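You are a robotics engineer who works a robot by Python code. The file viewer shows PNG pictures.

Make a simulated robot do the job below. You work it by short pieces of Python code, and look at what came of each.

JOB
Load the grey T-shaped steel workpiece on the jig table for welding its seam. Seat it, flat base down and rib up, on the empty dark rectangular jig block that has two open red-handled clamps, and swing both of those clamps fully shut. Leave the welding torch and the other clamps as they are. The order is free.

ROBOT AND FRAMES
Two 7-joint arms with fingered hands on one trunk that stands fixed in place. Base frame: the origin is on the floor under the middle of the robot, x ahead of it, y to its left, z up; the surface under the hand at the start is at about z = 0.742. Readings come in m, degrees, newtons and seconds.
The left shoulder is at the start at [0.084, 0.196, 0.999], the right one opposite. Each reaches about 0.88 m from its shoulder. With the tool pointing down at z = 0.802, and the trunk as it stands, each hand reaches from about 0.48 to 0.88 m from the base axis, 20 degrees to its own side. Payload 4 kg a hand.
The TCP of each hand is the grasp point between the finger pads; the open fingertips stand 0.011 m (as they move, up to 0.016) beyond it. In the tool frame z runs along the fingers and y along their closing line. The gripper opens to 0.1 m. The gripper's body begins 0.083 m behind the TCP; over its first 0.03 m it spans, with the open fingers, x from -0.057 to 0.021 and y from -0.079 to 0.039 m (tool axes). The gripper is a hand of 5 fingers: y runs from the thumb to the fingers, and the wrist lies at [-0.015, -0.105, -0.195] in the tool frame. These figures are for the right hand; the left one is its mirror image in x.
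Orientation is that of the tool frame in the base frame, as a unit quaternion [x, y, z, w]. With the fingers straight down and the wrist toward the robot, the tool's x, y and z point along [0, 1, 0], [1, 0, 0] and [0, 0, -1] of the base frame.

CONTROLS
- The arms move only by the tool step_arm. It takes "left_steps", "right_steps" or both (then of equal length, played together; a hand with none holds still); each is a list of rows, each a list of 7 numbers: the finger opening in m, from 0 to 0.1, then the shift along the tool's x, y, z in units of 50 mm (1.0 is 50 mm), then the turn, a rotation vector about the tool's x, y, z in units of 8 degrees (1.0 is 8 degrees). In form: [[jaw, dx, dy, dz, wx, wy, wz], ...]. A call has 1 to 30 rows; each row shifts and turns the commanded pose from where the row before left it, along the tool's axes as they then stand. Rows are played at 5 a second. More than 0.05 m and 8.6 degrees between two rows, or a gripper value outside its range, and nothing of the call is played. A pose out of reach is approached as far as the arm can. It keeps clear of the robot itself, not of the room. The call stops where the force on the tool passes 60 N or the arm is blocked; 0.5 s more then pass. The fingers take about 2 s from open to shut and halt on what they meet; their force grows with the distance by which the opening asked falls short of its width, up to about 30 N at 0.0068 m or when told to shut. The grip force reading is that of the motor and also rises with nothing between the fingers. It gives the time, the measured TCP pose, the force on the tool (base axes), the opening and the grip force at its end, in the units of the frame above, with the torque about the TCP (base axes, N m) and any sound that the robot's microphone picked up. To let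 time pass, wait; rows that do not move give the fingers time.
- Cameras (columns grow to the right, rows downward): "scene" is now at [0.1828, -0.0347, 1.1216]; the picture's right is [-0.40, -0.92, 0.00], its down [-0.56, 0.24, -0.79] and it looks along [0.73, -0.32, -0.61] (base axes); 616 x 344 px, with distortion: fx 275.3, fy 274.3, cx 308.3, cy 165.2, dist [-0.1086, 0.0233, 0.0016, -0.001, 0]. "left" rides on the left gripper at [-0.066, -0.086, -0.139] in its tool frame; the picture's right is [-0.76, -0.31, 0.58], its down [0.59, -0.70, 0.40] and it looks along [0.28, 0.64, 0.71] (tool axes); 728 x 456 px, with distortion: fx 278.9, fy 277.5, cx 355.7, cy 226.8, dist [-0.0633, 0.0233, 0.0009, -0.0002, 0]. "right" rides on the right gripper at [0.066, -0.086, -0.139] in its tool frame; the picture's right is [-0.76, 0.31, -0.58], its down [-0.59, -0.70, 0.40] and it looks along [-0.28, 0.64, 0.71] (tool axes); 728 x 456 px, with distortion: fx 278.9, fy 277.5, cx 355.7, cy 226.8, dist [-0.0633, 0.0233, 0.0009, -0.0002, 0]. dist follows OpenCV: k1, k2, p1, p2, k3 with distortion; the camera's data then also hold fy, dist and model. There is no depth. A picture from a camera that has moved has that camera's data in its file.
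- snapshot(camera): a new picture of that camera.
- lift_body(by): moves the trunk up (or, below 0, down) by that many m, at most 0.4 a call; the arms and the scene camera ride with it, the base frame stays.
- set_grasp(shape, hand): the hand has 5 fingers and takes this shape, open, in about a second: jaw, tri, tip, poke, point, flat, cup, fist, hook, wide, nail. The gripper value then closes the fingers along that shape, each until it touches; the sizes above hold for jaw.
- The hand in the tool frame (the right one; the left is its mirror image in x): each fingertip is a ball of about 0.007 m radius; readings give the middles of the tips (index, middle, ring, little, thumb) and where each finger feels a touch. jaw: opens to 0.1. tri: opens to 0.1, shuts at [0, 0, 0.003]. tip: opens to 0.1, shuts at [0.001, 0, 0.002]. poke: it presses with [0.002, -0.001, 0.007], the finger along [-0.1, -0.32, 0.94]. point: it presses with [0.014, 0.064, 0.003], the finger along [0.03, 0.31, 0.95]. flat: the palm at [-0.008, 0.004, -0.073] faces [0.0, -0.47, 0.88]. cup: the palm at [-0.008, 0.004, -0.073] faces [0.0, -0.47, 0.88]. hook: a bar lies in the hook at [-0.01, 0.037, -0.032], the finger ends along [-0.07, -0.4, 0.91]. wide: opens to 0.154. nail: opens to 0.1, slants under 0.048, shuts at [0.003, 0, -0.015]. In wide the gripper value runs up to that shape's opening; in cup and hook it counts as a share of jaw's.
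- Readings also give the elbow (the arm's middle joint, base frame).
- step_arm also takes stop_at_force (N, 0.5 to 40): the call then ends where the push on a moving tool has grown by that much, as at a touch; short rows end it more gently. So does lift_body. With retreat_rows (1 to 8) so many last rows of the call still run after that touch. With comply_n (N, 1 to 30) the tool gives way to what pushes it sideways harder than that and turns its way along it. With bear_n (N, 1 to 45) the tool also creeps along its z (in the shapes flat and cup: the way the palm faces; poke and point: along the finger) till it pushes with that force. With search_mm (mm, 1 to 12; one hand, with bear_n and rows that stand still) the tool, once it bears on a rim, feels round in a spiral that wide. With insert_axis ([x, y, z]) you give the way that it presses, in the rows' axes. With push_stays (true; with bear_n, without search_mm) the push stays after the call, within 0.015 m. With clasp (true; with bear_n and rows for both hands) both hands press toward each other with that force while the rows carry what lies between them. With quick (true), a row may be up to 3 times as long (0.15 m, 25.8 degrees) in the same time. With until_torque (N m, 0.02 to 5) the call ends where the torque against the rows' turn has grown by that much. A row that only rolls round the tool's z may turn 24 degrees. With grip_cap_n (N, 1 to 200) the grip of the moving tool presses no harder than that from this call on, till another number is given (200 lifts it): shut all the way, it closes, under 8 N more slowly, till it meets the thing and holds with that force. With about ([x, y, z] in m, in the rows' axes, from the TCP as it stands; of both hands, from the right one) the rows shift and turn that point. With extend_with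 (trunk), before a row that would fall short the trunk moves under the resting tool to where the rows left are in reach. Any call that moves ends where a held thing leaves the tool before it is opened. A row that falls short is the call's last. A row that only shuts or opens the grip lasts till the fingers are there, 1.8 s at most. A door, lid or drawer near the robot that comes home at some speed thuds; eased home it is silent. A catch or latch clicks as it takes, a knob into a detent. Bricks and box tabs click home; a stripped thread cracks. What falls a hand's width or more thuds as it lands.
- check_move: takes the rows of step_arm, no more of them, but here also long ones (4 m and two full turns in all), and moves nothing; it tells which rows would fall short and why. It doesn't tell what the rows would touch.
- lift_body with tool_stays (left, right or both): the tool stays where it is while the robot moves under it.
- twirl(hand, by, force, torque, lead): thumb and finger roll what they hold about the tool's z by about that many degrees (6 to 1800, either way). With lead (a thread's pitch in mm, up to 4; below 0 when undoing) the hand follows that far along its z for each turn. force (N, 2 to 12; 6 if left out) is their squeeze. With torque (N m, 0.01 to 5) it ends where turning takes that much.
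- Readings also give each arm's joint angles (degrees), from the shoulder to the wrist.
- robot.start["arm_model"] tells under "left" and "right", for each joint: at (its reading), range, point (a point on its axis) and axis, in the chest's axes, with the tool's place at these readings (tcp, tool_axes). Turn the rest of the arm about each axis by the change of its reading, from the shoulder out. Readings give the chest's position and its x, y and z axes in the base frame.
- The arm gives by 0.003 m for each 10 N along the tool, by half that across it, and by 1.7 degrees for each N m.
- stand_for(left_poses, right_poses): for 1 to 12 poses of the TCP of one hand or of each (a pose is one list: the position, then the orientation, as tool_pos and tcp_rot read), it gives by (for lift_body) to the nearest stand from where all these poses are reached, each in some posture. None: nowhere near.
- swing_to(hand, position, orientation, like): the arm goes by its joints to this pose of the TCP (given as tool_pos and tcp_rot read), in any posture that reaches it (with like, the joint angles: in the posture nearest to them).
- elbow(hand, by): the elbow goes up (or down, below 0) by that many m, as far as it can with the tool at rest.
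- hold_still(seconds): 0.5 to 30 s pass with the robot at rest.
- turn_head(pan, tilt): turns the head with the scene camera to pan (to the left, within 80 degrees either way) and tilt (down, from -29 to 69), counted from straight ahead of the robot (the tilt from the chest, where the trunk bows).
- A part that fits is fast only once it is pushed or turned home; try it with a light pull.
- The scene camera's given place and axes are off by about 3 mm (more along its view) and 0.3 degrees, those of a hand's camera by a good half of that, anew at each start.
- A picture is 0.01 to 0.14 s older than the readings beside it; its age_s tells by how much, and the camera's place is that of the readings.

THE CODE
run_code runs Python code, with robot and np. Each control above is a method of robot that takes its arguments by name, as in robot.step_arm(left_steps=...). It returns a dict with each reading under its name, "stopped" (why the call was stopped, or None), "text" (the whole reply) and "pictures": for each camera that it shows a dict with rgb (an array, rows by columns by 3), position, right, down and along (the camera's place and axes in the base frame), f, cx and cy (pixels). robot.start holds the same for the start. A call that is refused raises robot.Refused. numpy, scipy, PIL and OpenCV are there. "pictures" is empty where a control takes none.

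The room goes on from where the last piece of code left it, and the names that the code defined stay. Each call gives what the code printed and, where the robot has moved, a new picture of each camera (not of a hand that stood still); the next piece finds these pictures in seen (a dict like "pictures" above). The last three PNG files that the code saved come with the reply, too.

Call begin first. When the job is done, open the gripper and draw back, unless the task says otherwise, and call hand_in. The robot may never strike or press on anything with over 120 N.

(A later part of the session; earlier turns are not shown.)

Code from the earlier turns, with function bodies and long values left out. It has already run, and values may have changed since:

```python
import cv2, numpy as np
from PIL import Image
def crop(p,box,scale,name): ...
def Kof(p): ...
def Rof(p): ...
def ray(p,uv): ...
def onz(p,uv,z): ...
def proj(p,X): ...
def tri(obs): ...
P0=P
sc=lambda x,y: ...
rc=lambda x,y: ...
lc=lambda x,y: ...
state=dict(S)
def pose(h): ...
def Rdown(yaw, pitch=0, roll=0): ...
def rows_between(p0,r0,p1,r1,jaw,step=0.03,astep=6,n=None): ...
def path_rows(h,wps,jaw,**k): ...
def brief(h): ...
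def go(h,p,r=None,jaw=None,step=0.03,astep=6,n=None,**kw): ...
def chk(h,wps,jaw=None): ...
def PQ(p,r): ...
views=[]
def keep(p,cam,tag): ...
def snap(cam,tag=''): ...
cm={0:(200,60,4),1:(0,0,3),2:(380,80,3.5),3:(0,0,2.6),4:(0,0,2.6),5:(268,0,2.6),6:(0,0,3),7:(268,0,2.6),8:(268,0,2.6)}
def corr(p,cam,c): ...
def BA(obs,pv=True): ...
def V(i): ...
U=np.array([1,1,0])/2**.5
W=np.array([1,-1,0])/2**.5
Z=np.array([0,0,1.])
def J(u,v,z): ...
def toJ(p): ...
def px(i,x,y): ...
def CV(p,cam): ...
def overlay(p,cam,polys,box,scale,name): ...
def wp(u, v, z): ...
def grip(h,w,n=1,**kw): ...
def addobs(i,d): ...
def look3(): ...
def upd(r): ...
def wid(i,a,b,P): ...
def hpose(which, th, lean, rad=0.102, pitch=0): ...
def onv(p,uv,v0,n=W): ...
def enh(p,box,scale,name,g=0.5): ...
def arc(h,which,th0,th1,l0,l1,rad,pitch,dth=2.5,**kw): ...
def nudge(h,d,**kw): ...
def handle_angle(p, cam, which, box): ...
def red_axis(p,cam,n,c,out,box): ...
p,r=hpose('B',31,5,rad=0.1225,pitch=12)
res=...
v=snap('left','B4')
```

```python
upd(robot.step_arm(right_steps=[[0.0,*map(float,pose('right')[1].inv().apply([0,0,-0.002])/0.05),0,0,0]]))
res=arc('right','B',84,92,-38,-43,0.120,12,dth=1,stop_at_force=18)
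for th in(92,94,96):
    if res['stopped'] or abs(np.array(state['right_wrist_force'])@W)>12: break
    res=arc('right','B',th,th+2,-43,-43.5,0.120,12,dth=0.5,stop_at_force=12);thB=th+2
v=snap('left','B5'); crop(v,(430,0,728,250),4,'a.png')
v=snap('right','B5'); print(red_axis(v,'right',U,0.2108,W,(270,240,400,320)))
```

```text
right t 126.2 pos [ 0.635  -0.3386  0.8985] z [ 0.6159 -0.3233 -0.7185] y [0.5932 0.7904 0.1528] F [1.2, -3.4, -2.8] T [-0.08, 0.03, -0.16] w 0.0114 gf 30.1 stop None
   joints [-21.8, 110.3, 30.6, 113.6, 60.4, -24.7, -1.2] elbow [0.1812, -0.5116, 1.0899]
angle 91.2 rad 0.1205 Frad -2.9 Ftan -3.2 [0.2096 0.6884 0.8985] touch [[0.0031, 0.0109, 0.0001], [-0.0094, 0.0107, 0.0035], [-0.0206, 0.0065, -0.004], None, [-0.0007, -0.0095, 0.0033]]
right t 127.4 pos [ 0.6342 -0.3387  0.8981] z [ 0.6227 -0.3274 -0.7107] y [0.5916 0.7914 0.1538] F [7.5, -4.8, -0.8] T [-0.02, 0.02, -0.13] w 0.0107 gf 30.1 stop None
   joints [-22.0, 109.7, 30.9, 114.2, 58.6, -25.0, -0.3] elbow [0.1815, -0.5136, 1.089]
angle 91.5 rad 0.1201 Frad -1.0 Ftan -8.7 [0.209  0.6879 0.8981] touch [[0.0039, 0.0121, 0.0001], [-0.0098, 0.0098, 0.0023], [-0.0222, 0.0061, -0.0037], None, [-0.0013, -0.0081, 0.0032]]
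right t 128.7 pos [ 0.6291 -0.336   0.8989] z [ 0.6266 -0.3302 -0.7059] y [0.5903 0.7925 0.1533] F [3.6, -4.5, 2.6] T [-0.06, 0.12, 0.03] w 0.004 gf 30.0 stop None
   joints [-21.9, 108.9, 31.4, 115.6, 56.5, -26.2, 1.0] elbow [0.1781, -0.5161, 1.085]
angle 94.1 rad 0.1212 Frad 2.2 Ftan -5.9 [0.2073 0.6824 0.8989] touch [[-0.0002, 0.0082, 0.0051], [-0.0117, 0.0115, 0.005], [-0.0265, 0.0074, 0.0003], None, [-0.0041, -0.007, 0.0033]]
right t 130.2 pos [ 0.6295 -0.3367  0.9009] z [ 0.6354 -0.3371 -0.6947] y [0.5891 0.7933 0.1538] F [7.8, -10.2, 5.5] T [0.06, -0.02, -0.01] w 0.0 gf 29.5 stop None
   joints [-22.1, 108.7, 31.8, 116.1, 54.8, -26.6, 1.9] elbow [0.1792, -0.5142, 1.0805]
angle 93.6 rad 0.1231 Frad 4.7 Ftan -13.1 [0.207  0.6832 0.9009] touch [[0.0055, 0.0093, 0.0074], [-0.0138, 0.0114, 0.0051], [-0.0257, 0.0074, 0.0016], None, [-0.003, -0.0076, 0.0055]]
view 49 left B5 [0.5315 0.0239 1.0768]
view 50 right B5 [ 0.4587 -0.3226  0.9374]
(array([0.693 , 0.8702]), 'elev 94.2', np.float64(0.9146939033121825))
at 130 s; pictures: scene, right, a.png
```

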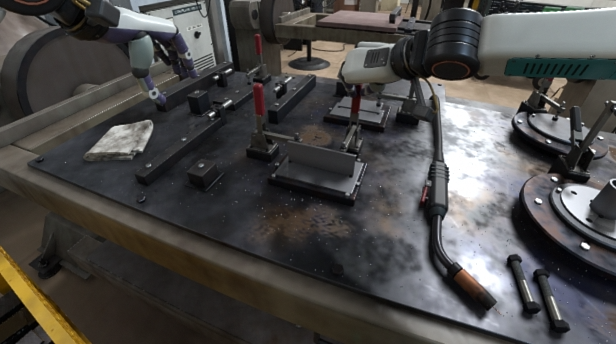

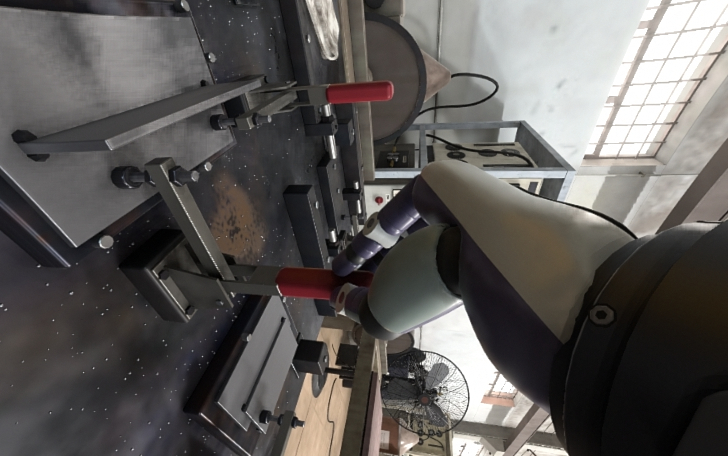

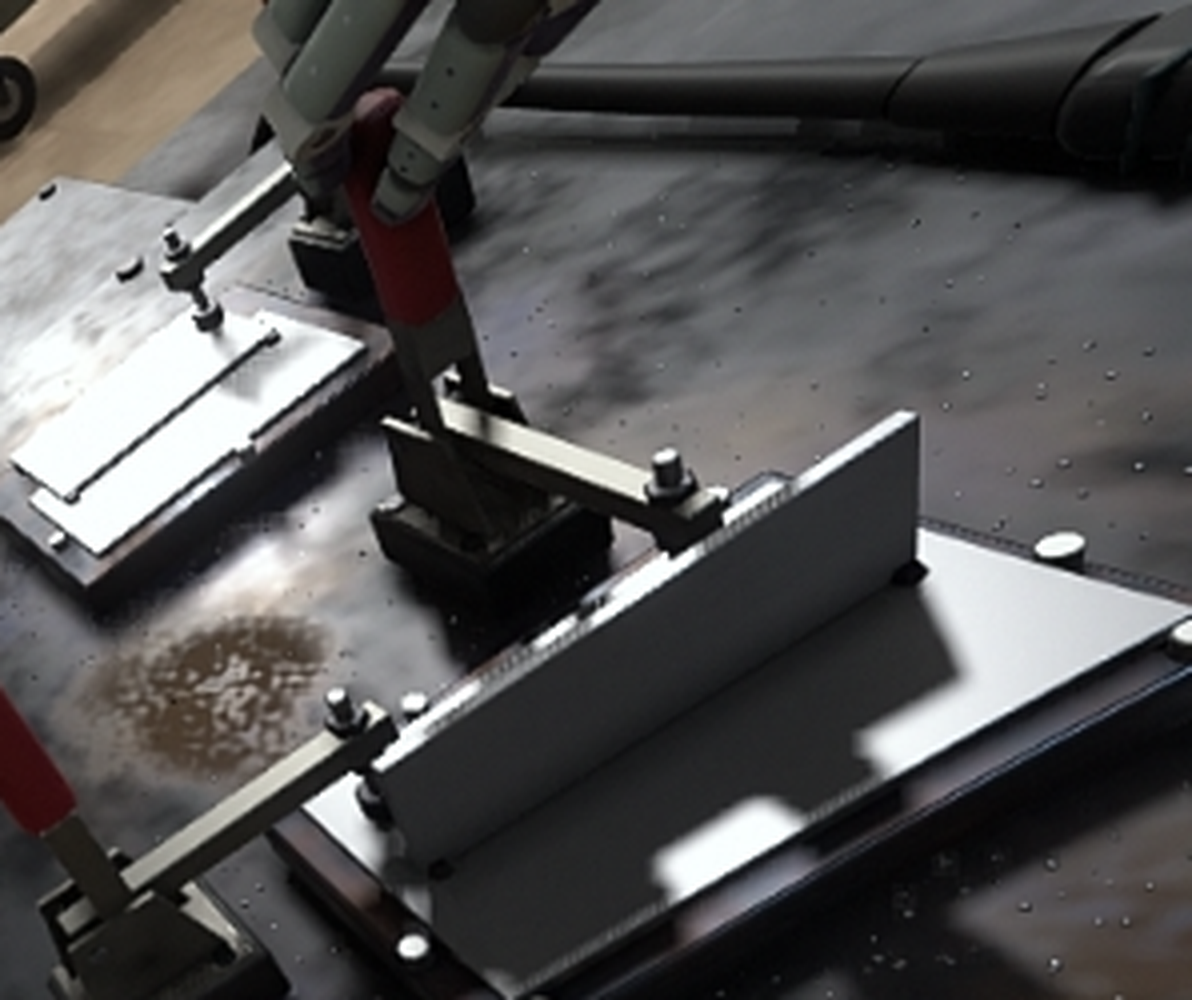

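```python
grip('right',0.03,n=2);grip('right',0.06,n=2)
print(state.get('right_touch'),state['right_fingertips'],toJ(pose('right')[0]))
v=snap('left','B6'); crop(v,(430,0,728,250),4,'a.png')
```

```text
right t 133.1 pos [ 0.6297 -0.337   0.9008] z [ 0.6333 -0.3368 -0.6967] y [0.5904 0.7924 0.1536] F [-0.9, -0.1, 0.2] T [-0.02, 0.01, -0.02] w 0.0304 gf 0.0 stop None
   joints [-22.1, 108.8, 31.6, 115.9, 55.0, -26.4, 1.8] elbow [0.1792, -0.5142, 1.0805]
right t 134.2 pos [ 0.6296 -0.337   0.9009] z [ 0.6347 -0.3388 -0.6945] y [0.5898 0.7931 0.1521] F [-0.7, -0.2, -0.4] T [0.0, -0.01, 0.02] w 0.0578 gf 0.0 stop None
   joints [-22.1, 108.8, 31.6, 115.9, 55.0, -26.4, 1.8] elbow [0.1792, -0.5142, 1.0805]
None [[0.0066, 0.0367, 0.0043], [-0.0108, 0.0377, 0.0042], [-0.0271, 0.0364, -0.0002], [-0.0426, 0.0391, -0.0138], [-0.0004, -0.038, 0.0035]] [0.2069 0.6835 0.9009]
view 51 left B6 [0.5311 0.0247 1.0772]
at 134 s; pictures: scene, right, a.png
```

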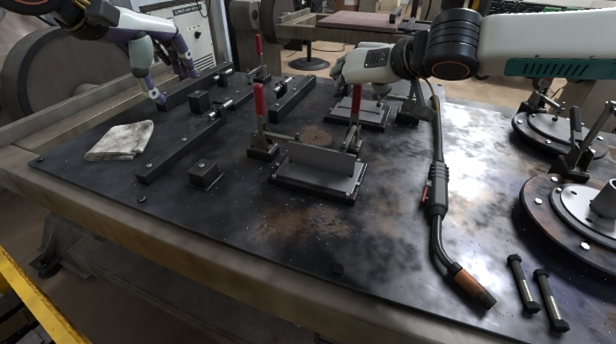

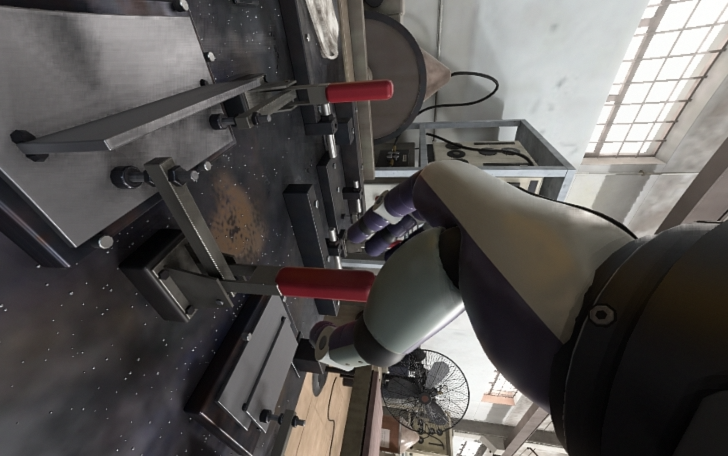

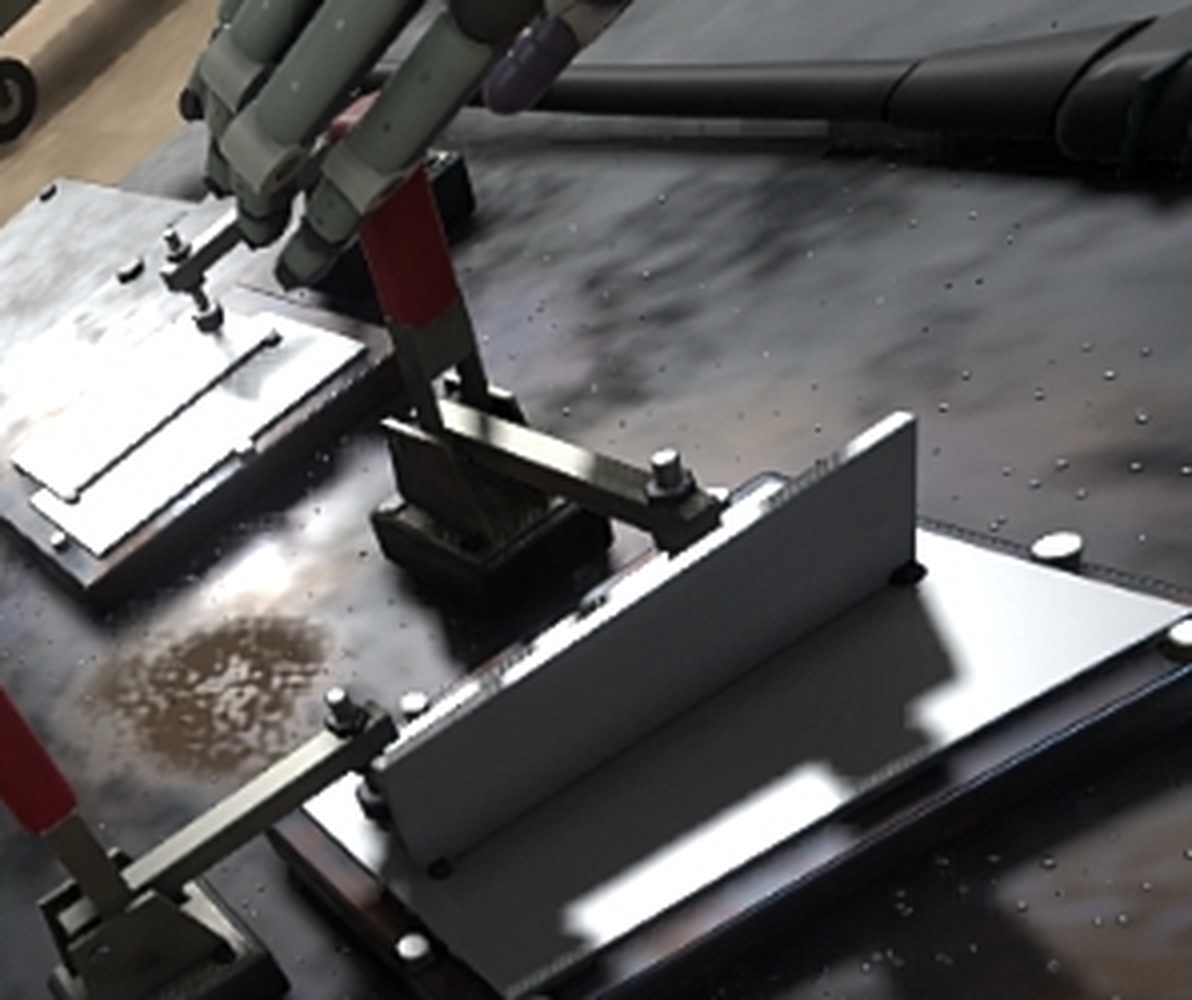

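```python
p,r=pose('right')
go('right',p-r.apply([0,0,0.03])+0.05*Z,r,step=0.008,stop_at_force=5)
c=chk('right',[(J(0.08,0.70,0.97),Rdown(25,5))])
go('right',J(0.08,0.70,0.97),Rdown(25,5),step=0.02,astep=4,jaw=0.1)
upd(robot.hold_still(seconds=1.0))
vr=snap('right','fin'); crop(vr,(60,0,440,300),3.1,'a.png');cm[len(views)-1]=(60,0,3.1)
vs=snap('scene','fin'); crop(vs,(220,40,440,210),5.4,'b.png');cm[len(views)-1]=(220,40,5.4)
vl=snap('left','fin'); crop(vl,(330,0,728,330),3,'c.png');cm[len(views)-1]=(330,0,3)
def boxof(p,cam,pts,m=10):
    uv=proj(CV(p,cam),pts);return (uv[:,0].min()-m,uv[:,1].min()-m,uv[:,0].max()+m,uv[:,1].max()+m)
for nm,n,c,out,pts in(('A',W,0.607,U,[J(.39,.607,.85),J(.39,.607,.92)]),('B',U,0.2108,W,[J(.2108,.69,.85),J(.2108,.69,.92)])):
    for p_,cam in((vr,'right'),(vs,'scene'),(vl,'left')):
        try: print(nm,cam,red_axis(p_,cam,n,c,out,boxof(p_,cam,pts)))
        except Exception as e: print(nm,cam,'not seen')
```

```text
right t 137.8 pos [ 0.6063 -0.3196  0.9699] z [ 0.6314 -0.3356 -0.6991] y [0.5873 0.7956 0.1485] F [0.0, 0.0, 0.3] T [-0.01, 0.01, 0.03] w 0.0578 gf 0.0 stop None
   joints [-9.2, 109.5, 30.3, 118.9, 70.4, -33.7, -7.1] elbow [0.158, -0.5129, 1.1078]
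7 every row is in reach
right fingertips at the last pose, as now bent (base frame): [[0.583, -0.417, 0.968], [0.59, -0.433, 0.968], [0.597, -0.447, 0.972], [0.604, -0.461, 0.986], [0.518, -0.455, 0.962]]
right t 140.8 pos [ 0.5508 -0.4363  0.9684] z [ 0.0791  0.0351 -0.9963] y [0.9014 0.4242 0.0865] F [0.3, -0.1, 0.2] T [0.0, -0.03, 0.03] w 0.0997 gf 0.1 stop None
   joints [-3.7, 104.0, 29.8, 92.8, 115.8, -61.5, -17.2] elbow [0.1388, -0.5265, 1.0789]
view 52 right fin [ 0.4357 -0.4188  1.1004]
view 53 scene fin [ 0.1843 -0.0348  1.1175]
view 54 left fin [0.531  0.0247 1.0772]
A right (array([-0.1229,  1.1884]), 'elev 150.0', np.float64(756.9715192806369))
A scene (array([0.3911, 0.8842]), 'elev 91.1', np.float64(0.920795574439242))
A left (array([0.3927, 0.8835]), 'elev 91.0', np.float64(0.9191515815647774))
B right (array([0.6932, 0.8847]), 'elev 90.8', np.float64(0.9228495749719109))
B scene (array([0.6948, 0.8819]), 'elev 113.0', np.float64(0.9281956849504969))
B left (array([0.6926, 0.8817]), 'elev 91.2', np.float64(0.9201207896699571))
at 142 s; pictures: scene, right, a.png, b.png, c.png
```

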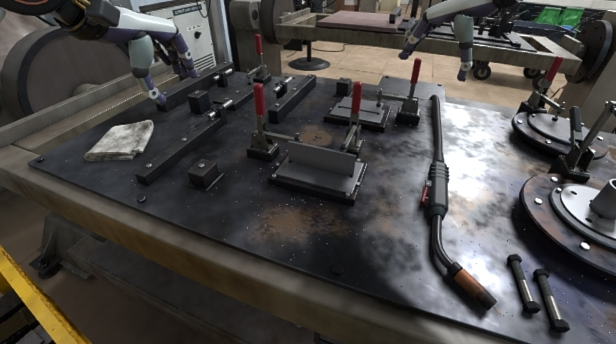

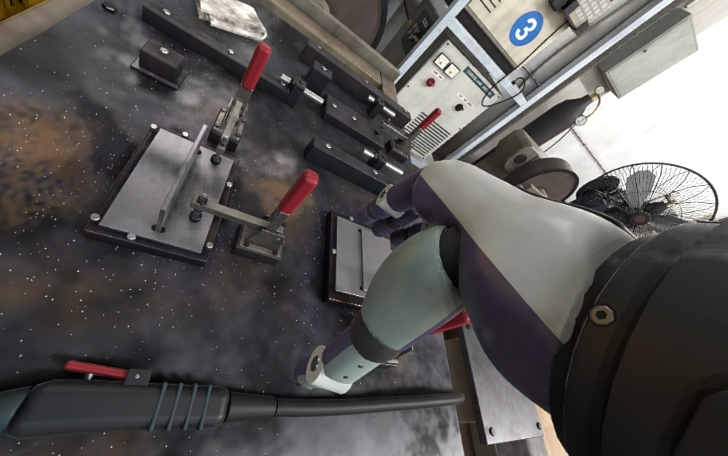

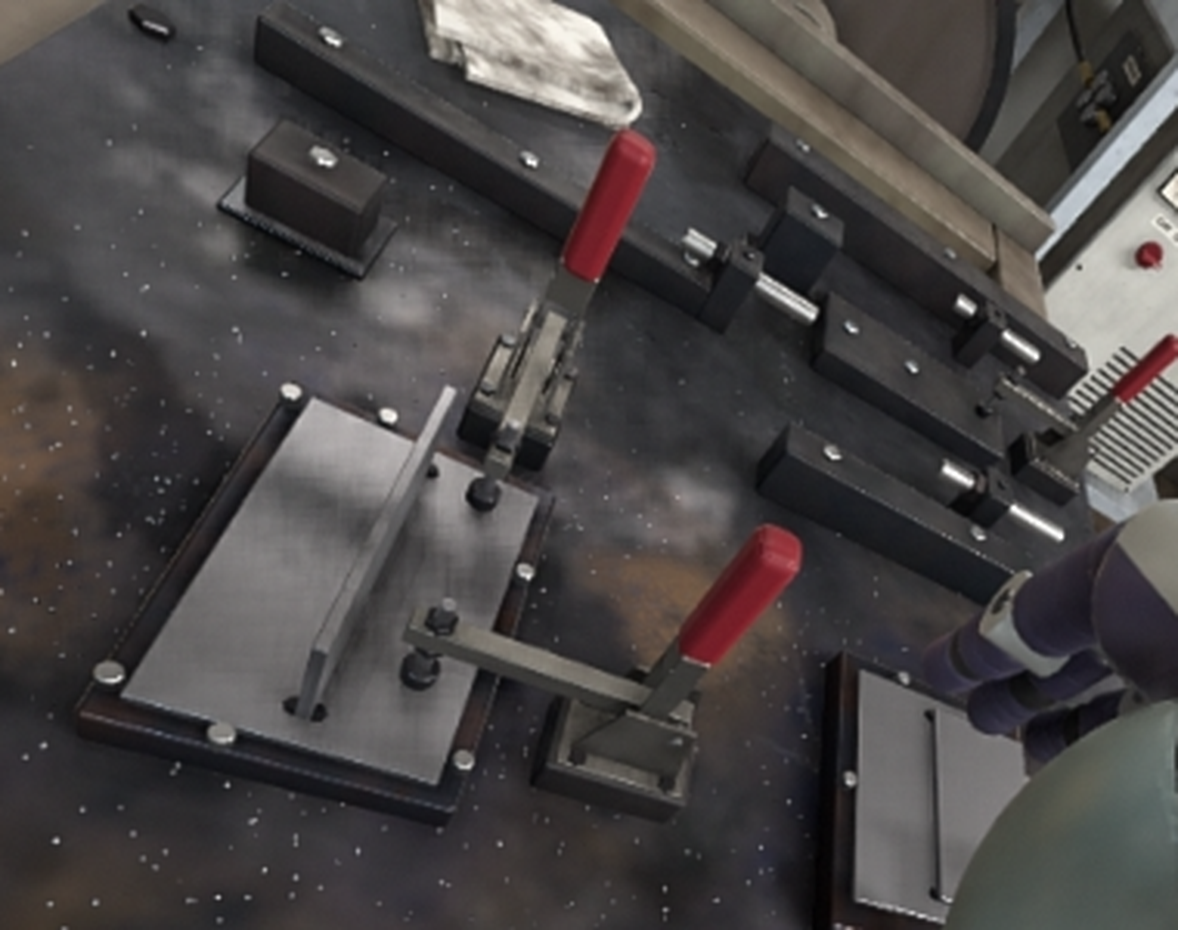

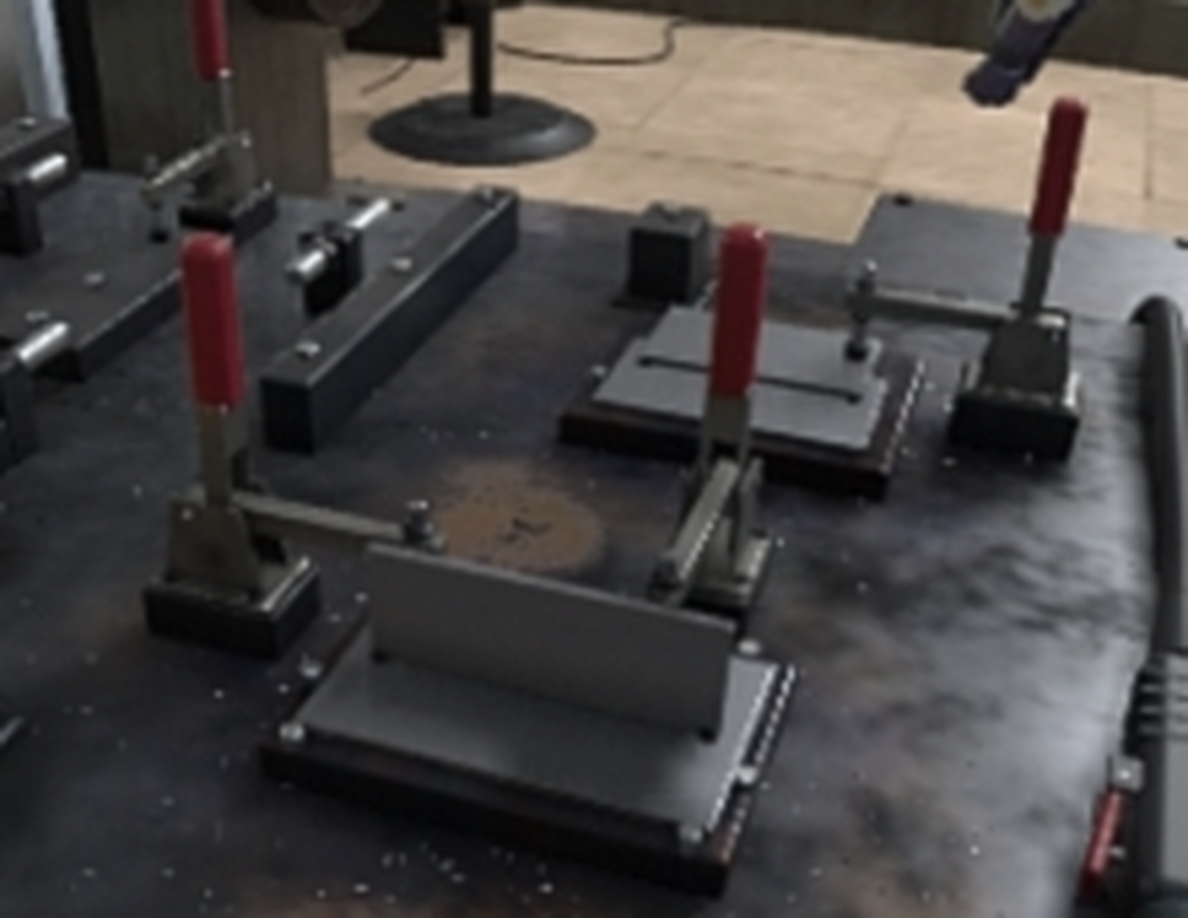

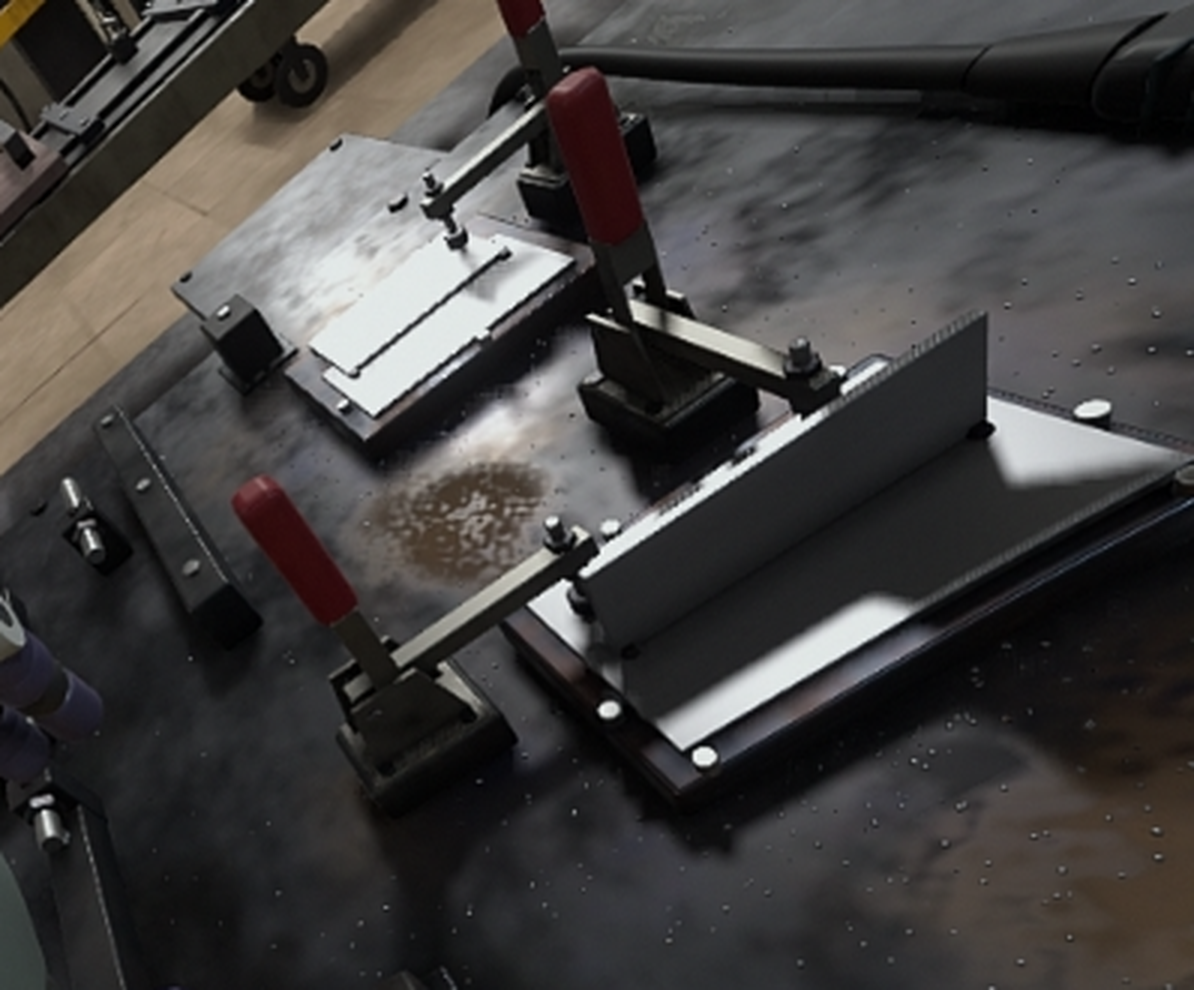

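```python
go('left',[0.60,0.08,1.02],Rdown(-25,5),jaw=0.1,step=0.02)
go('right',[0.49,-0.46,1.03],Rdown(10,0),jaw=0.1,step=0.02)
upd(robot.hold_still(seconds=2.0))
vs=snap('scene','end')
a=Image.fromarray(P0['scene']['rgb']).crop((200,30,580,340)).resize((760,620),Image.LANCZOS)
b=Image.fromarray(vs['rgb']).crop((200,30,580,340)).resize((760,620),Image.LANCZOS)
im=Image.new('RGB',(1520,620));im.paste(a,(0,0));im.paste(b,(760,0));im.save('a.png')
```

```text
left t 143.6 pos [0.5959 0.0833 1.019 ] z [ 0.079 -0.042 -0.996] y [ 0.9039 -0.4183  0.0893] F [-0.4, 0.5, -0.3] T [0.04, -0.02, 0.02] w 0.0999 gf 0.0 stop None
   joints [118.5, 41.8, -74.2, 102.7, 81.7, -79.2, 38.6] elbow [0.3503, 0.4003, 1.0765]
right t 145.0 pos [ 0.4904 -0.4631  1.0312] z [-0.0033  0.0054 -1.    ] y [ 0.9849  0.1733 -0.0023] F [-0.4, 0.1, -0.9] T [-0.03, 0.04, -0.03] w 0.0997 gf 0.1 stop None
   joints [13.3, 100.9, 27.7, 96.7, 104.0, -79.5, 3.0] elbow [0.1125, -0.5292, 1.0772]
view 55 scene end [ 0.1828 -0.0348  1.1216]
at 147 s; pictures: scene, right, left, a.png
```

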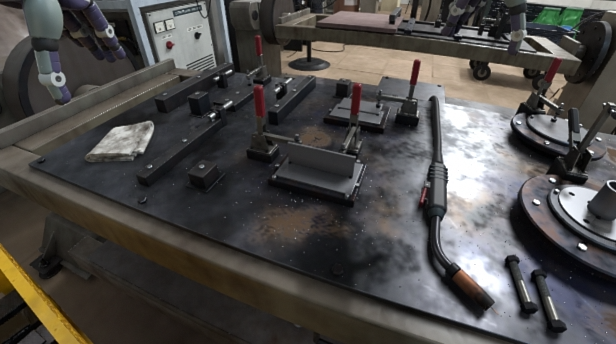

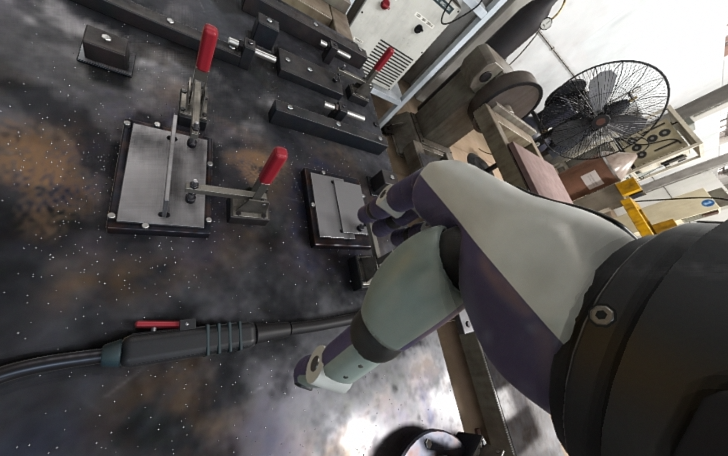

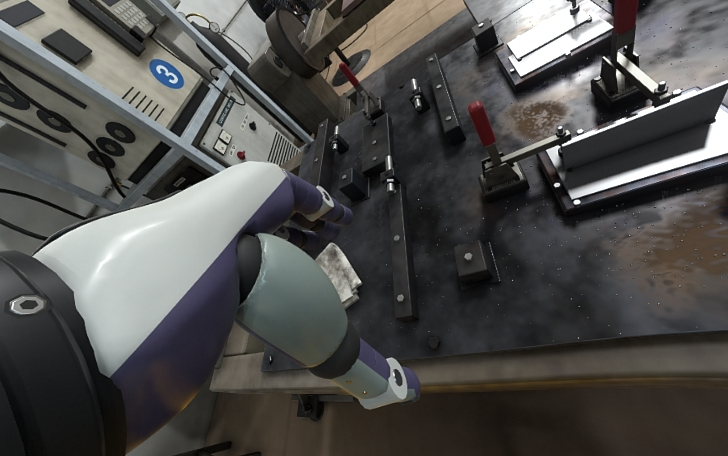

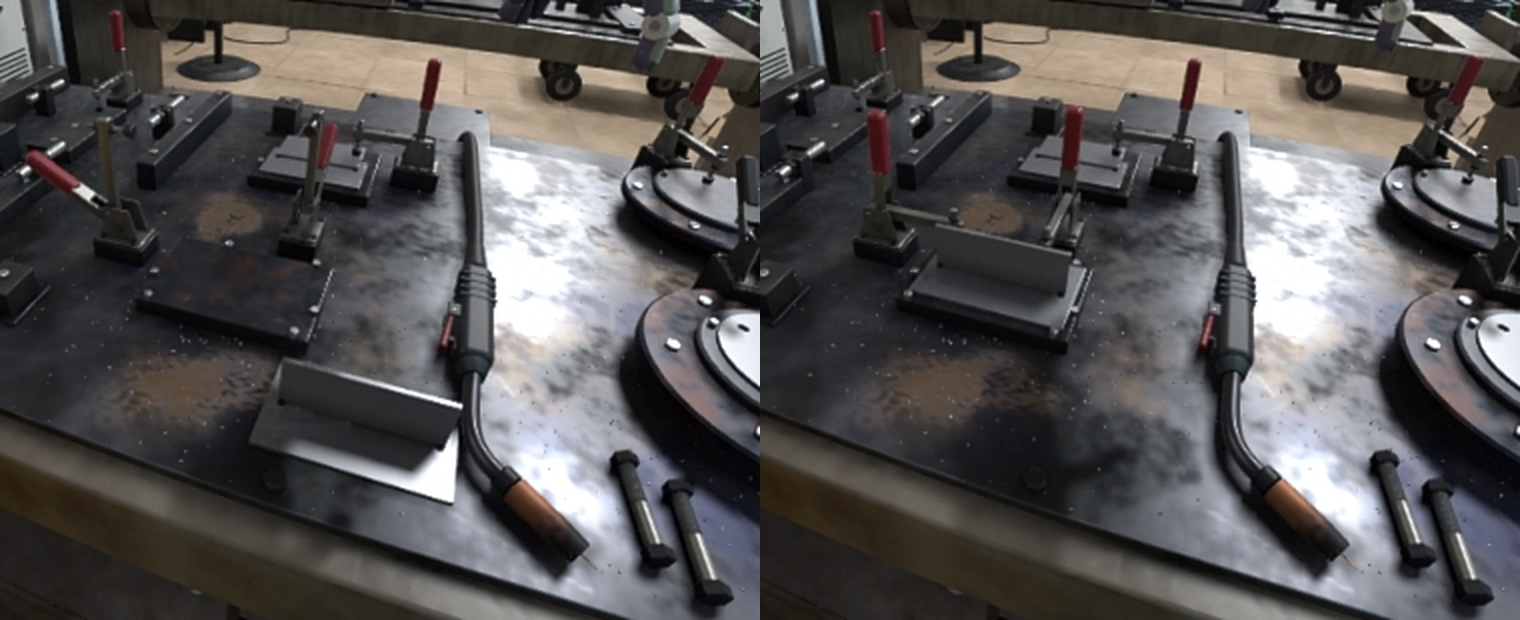

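Request:
hand_in()

```text
Handed in.
```

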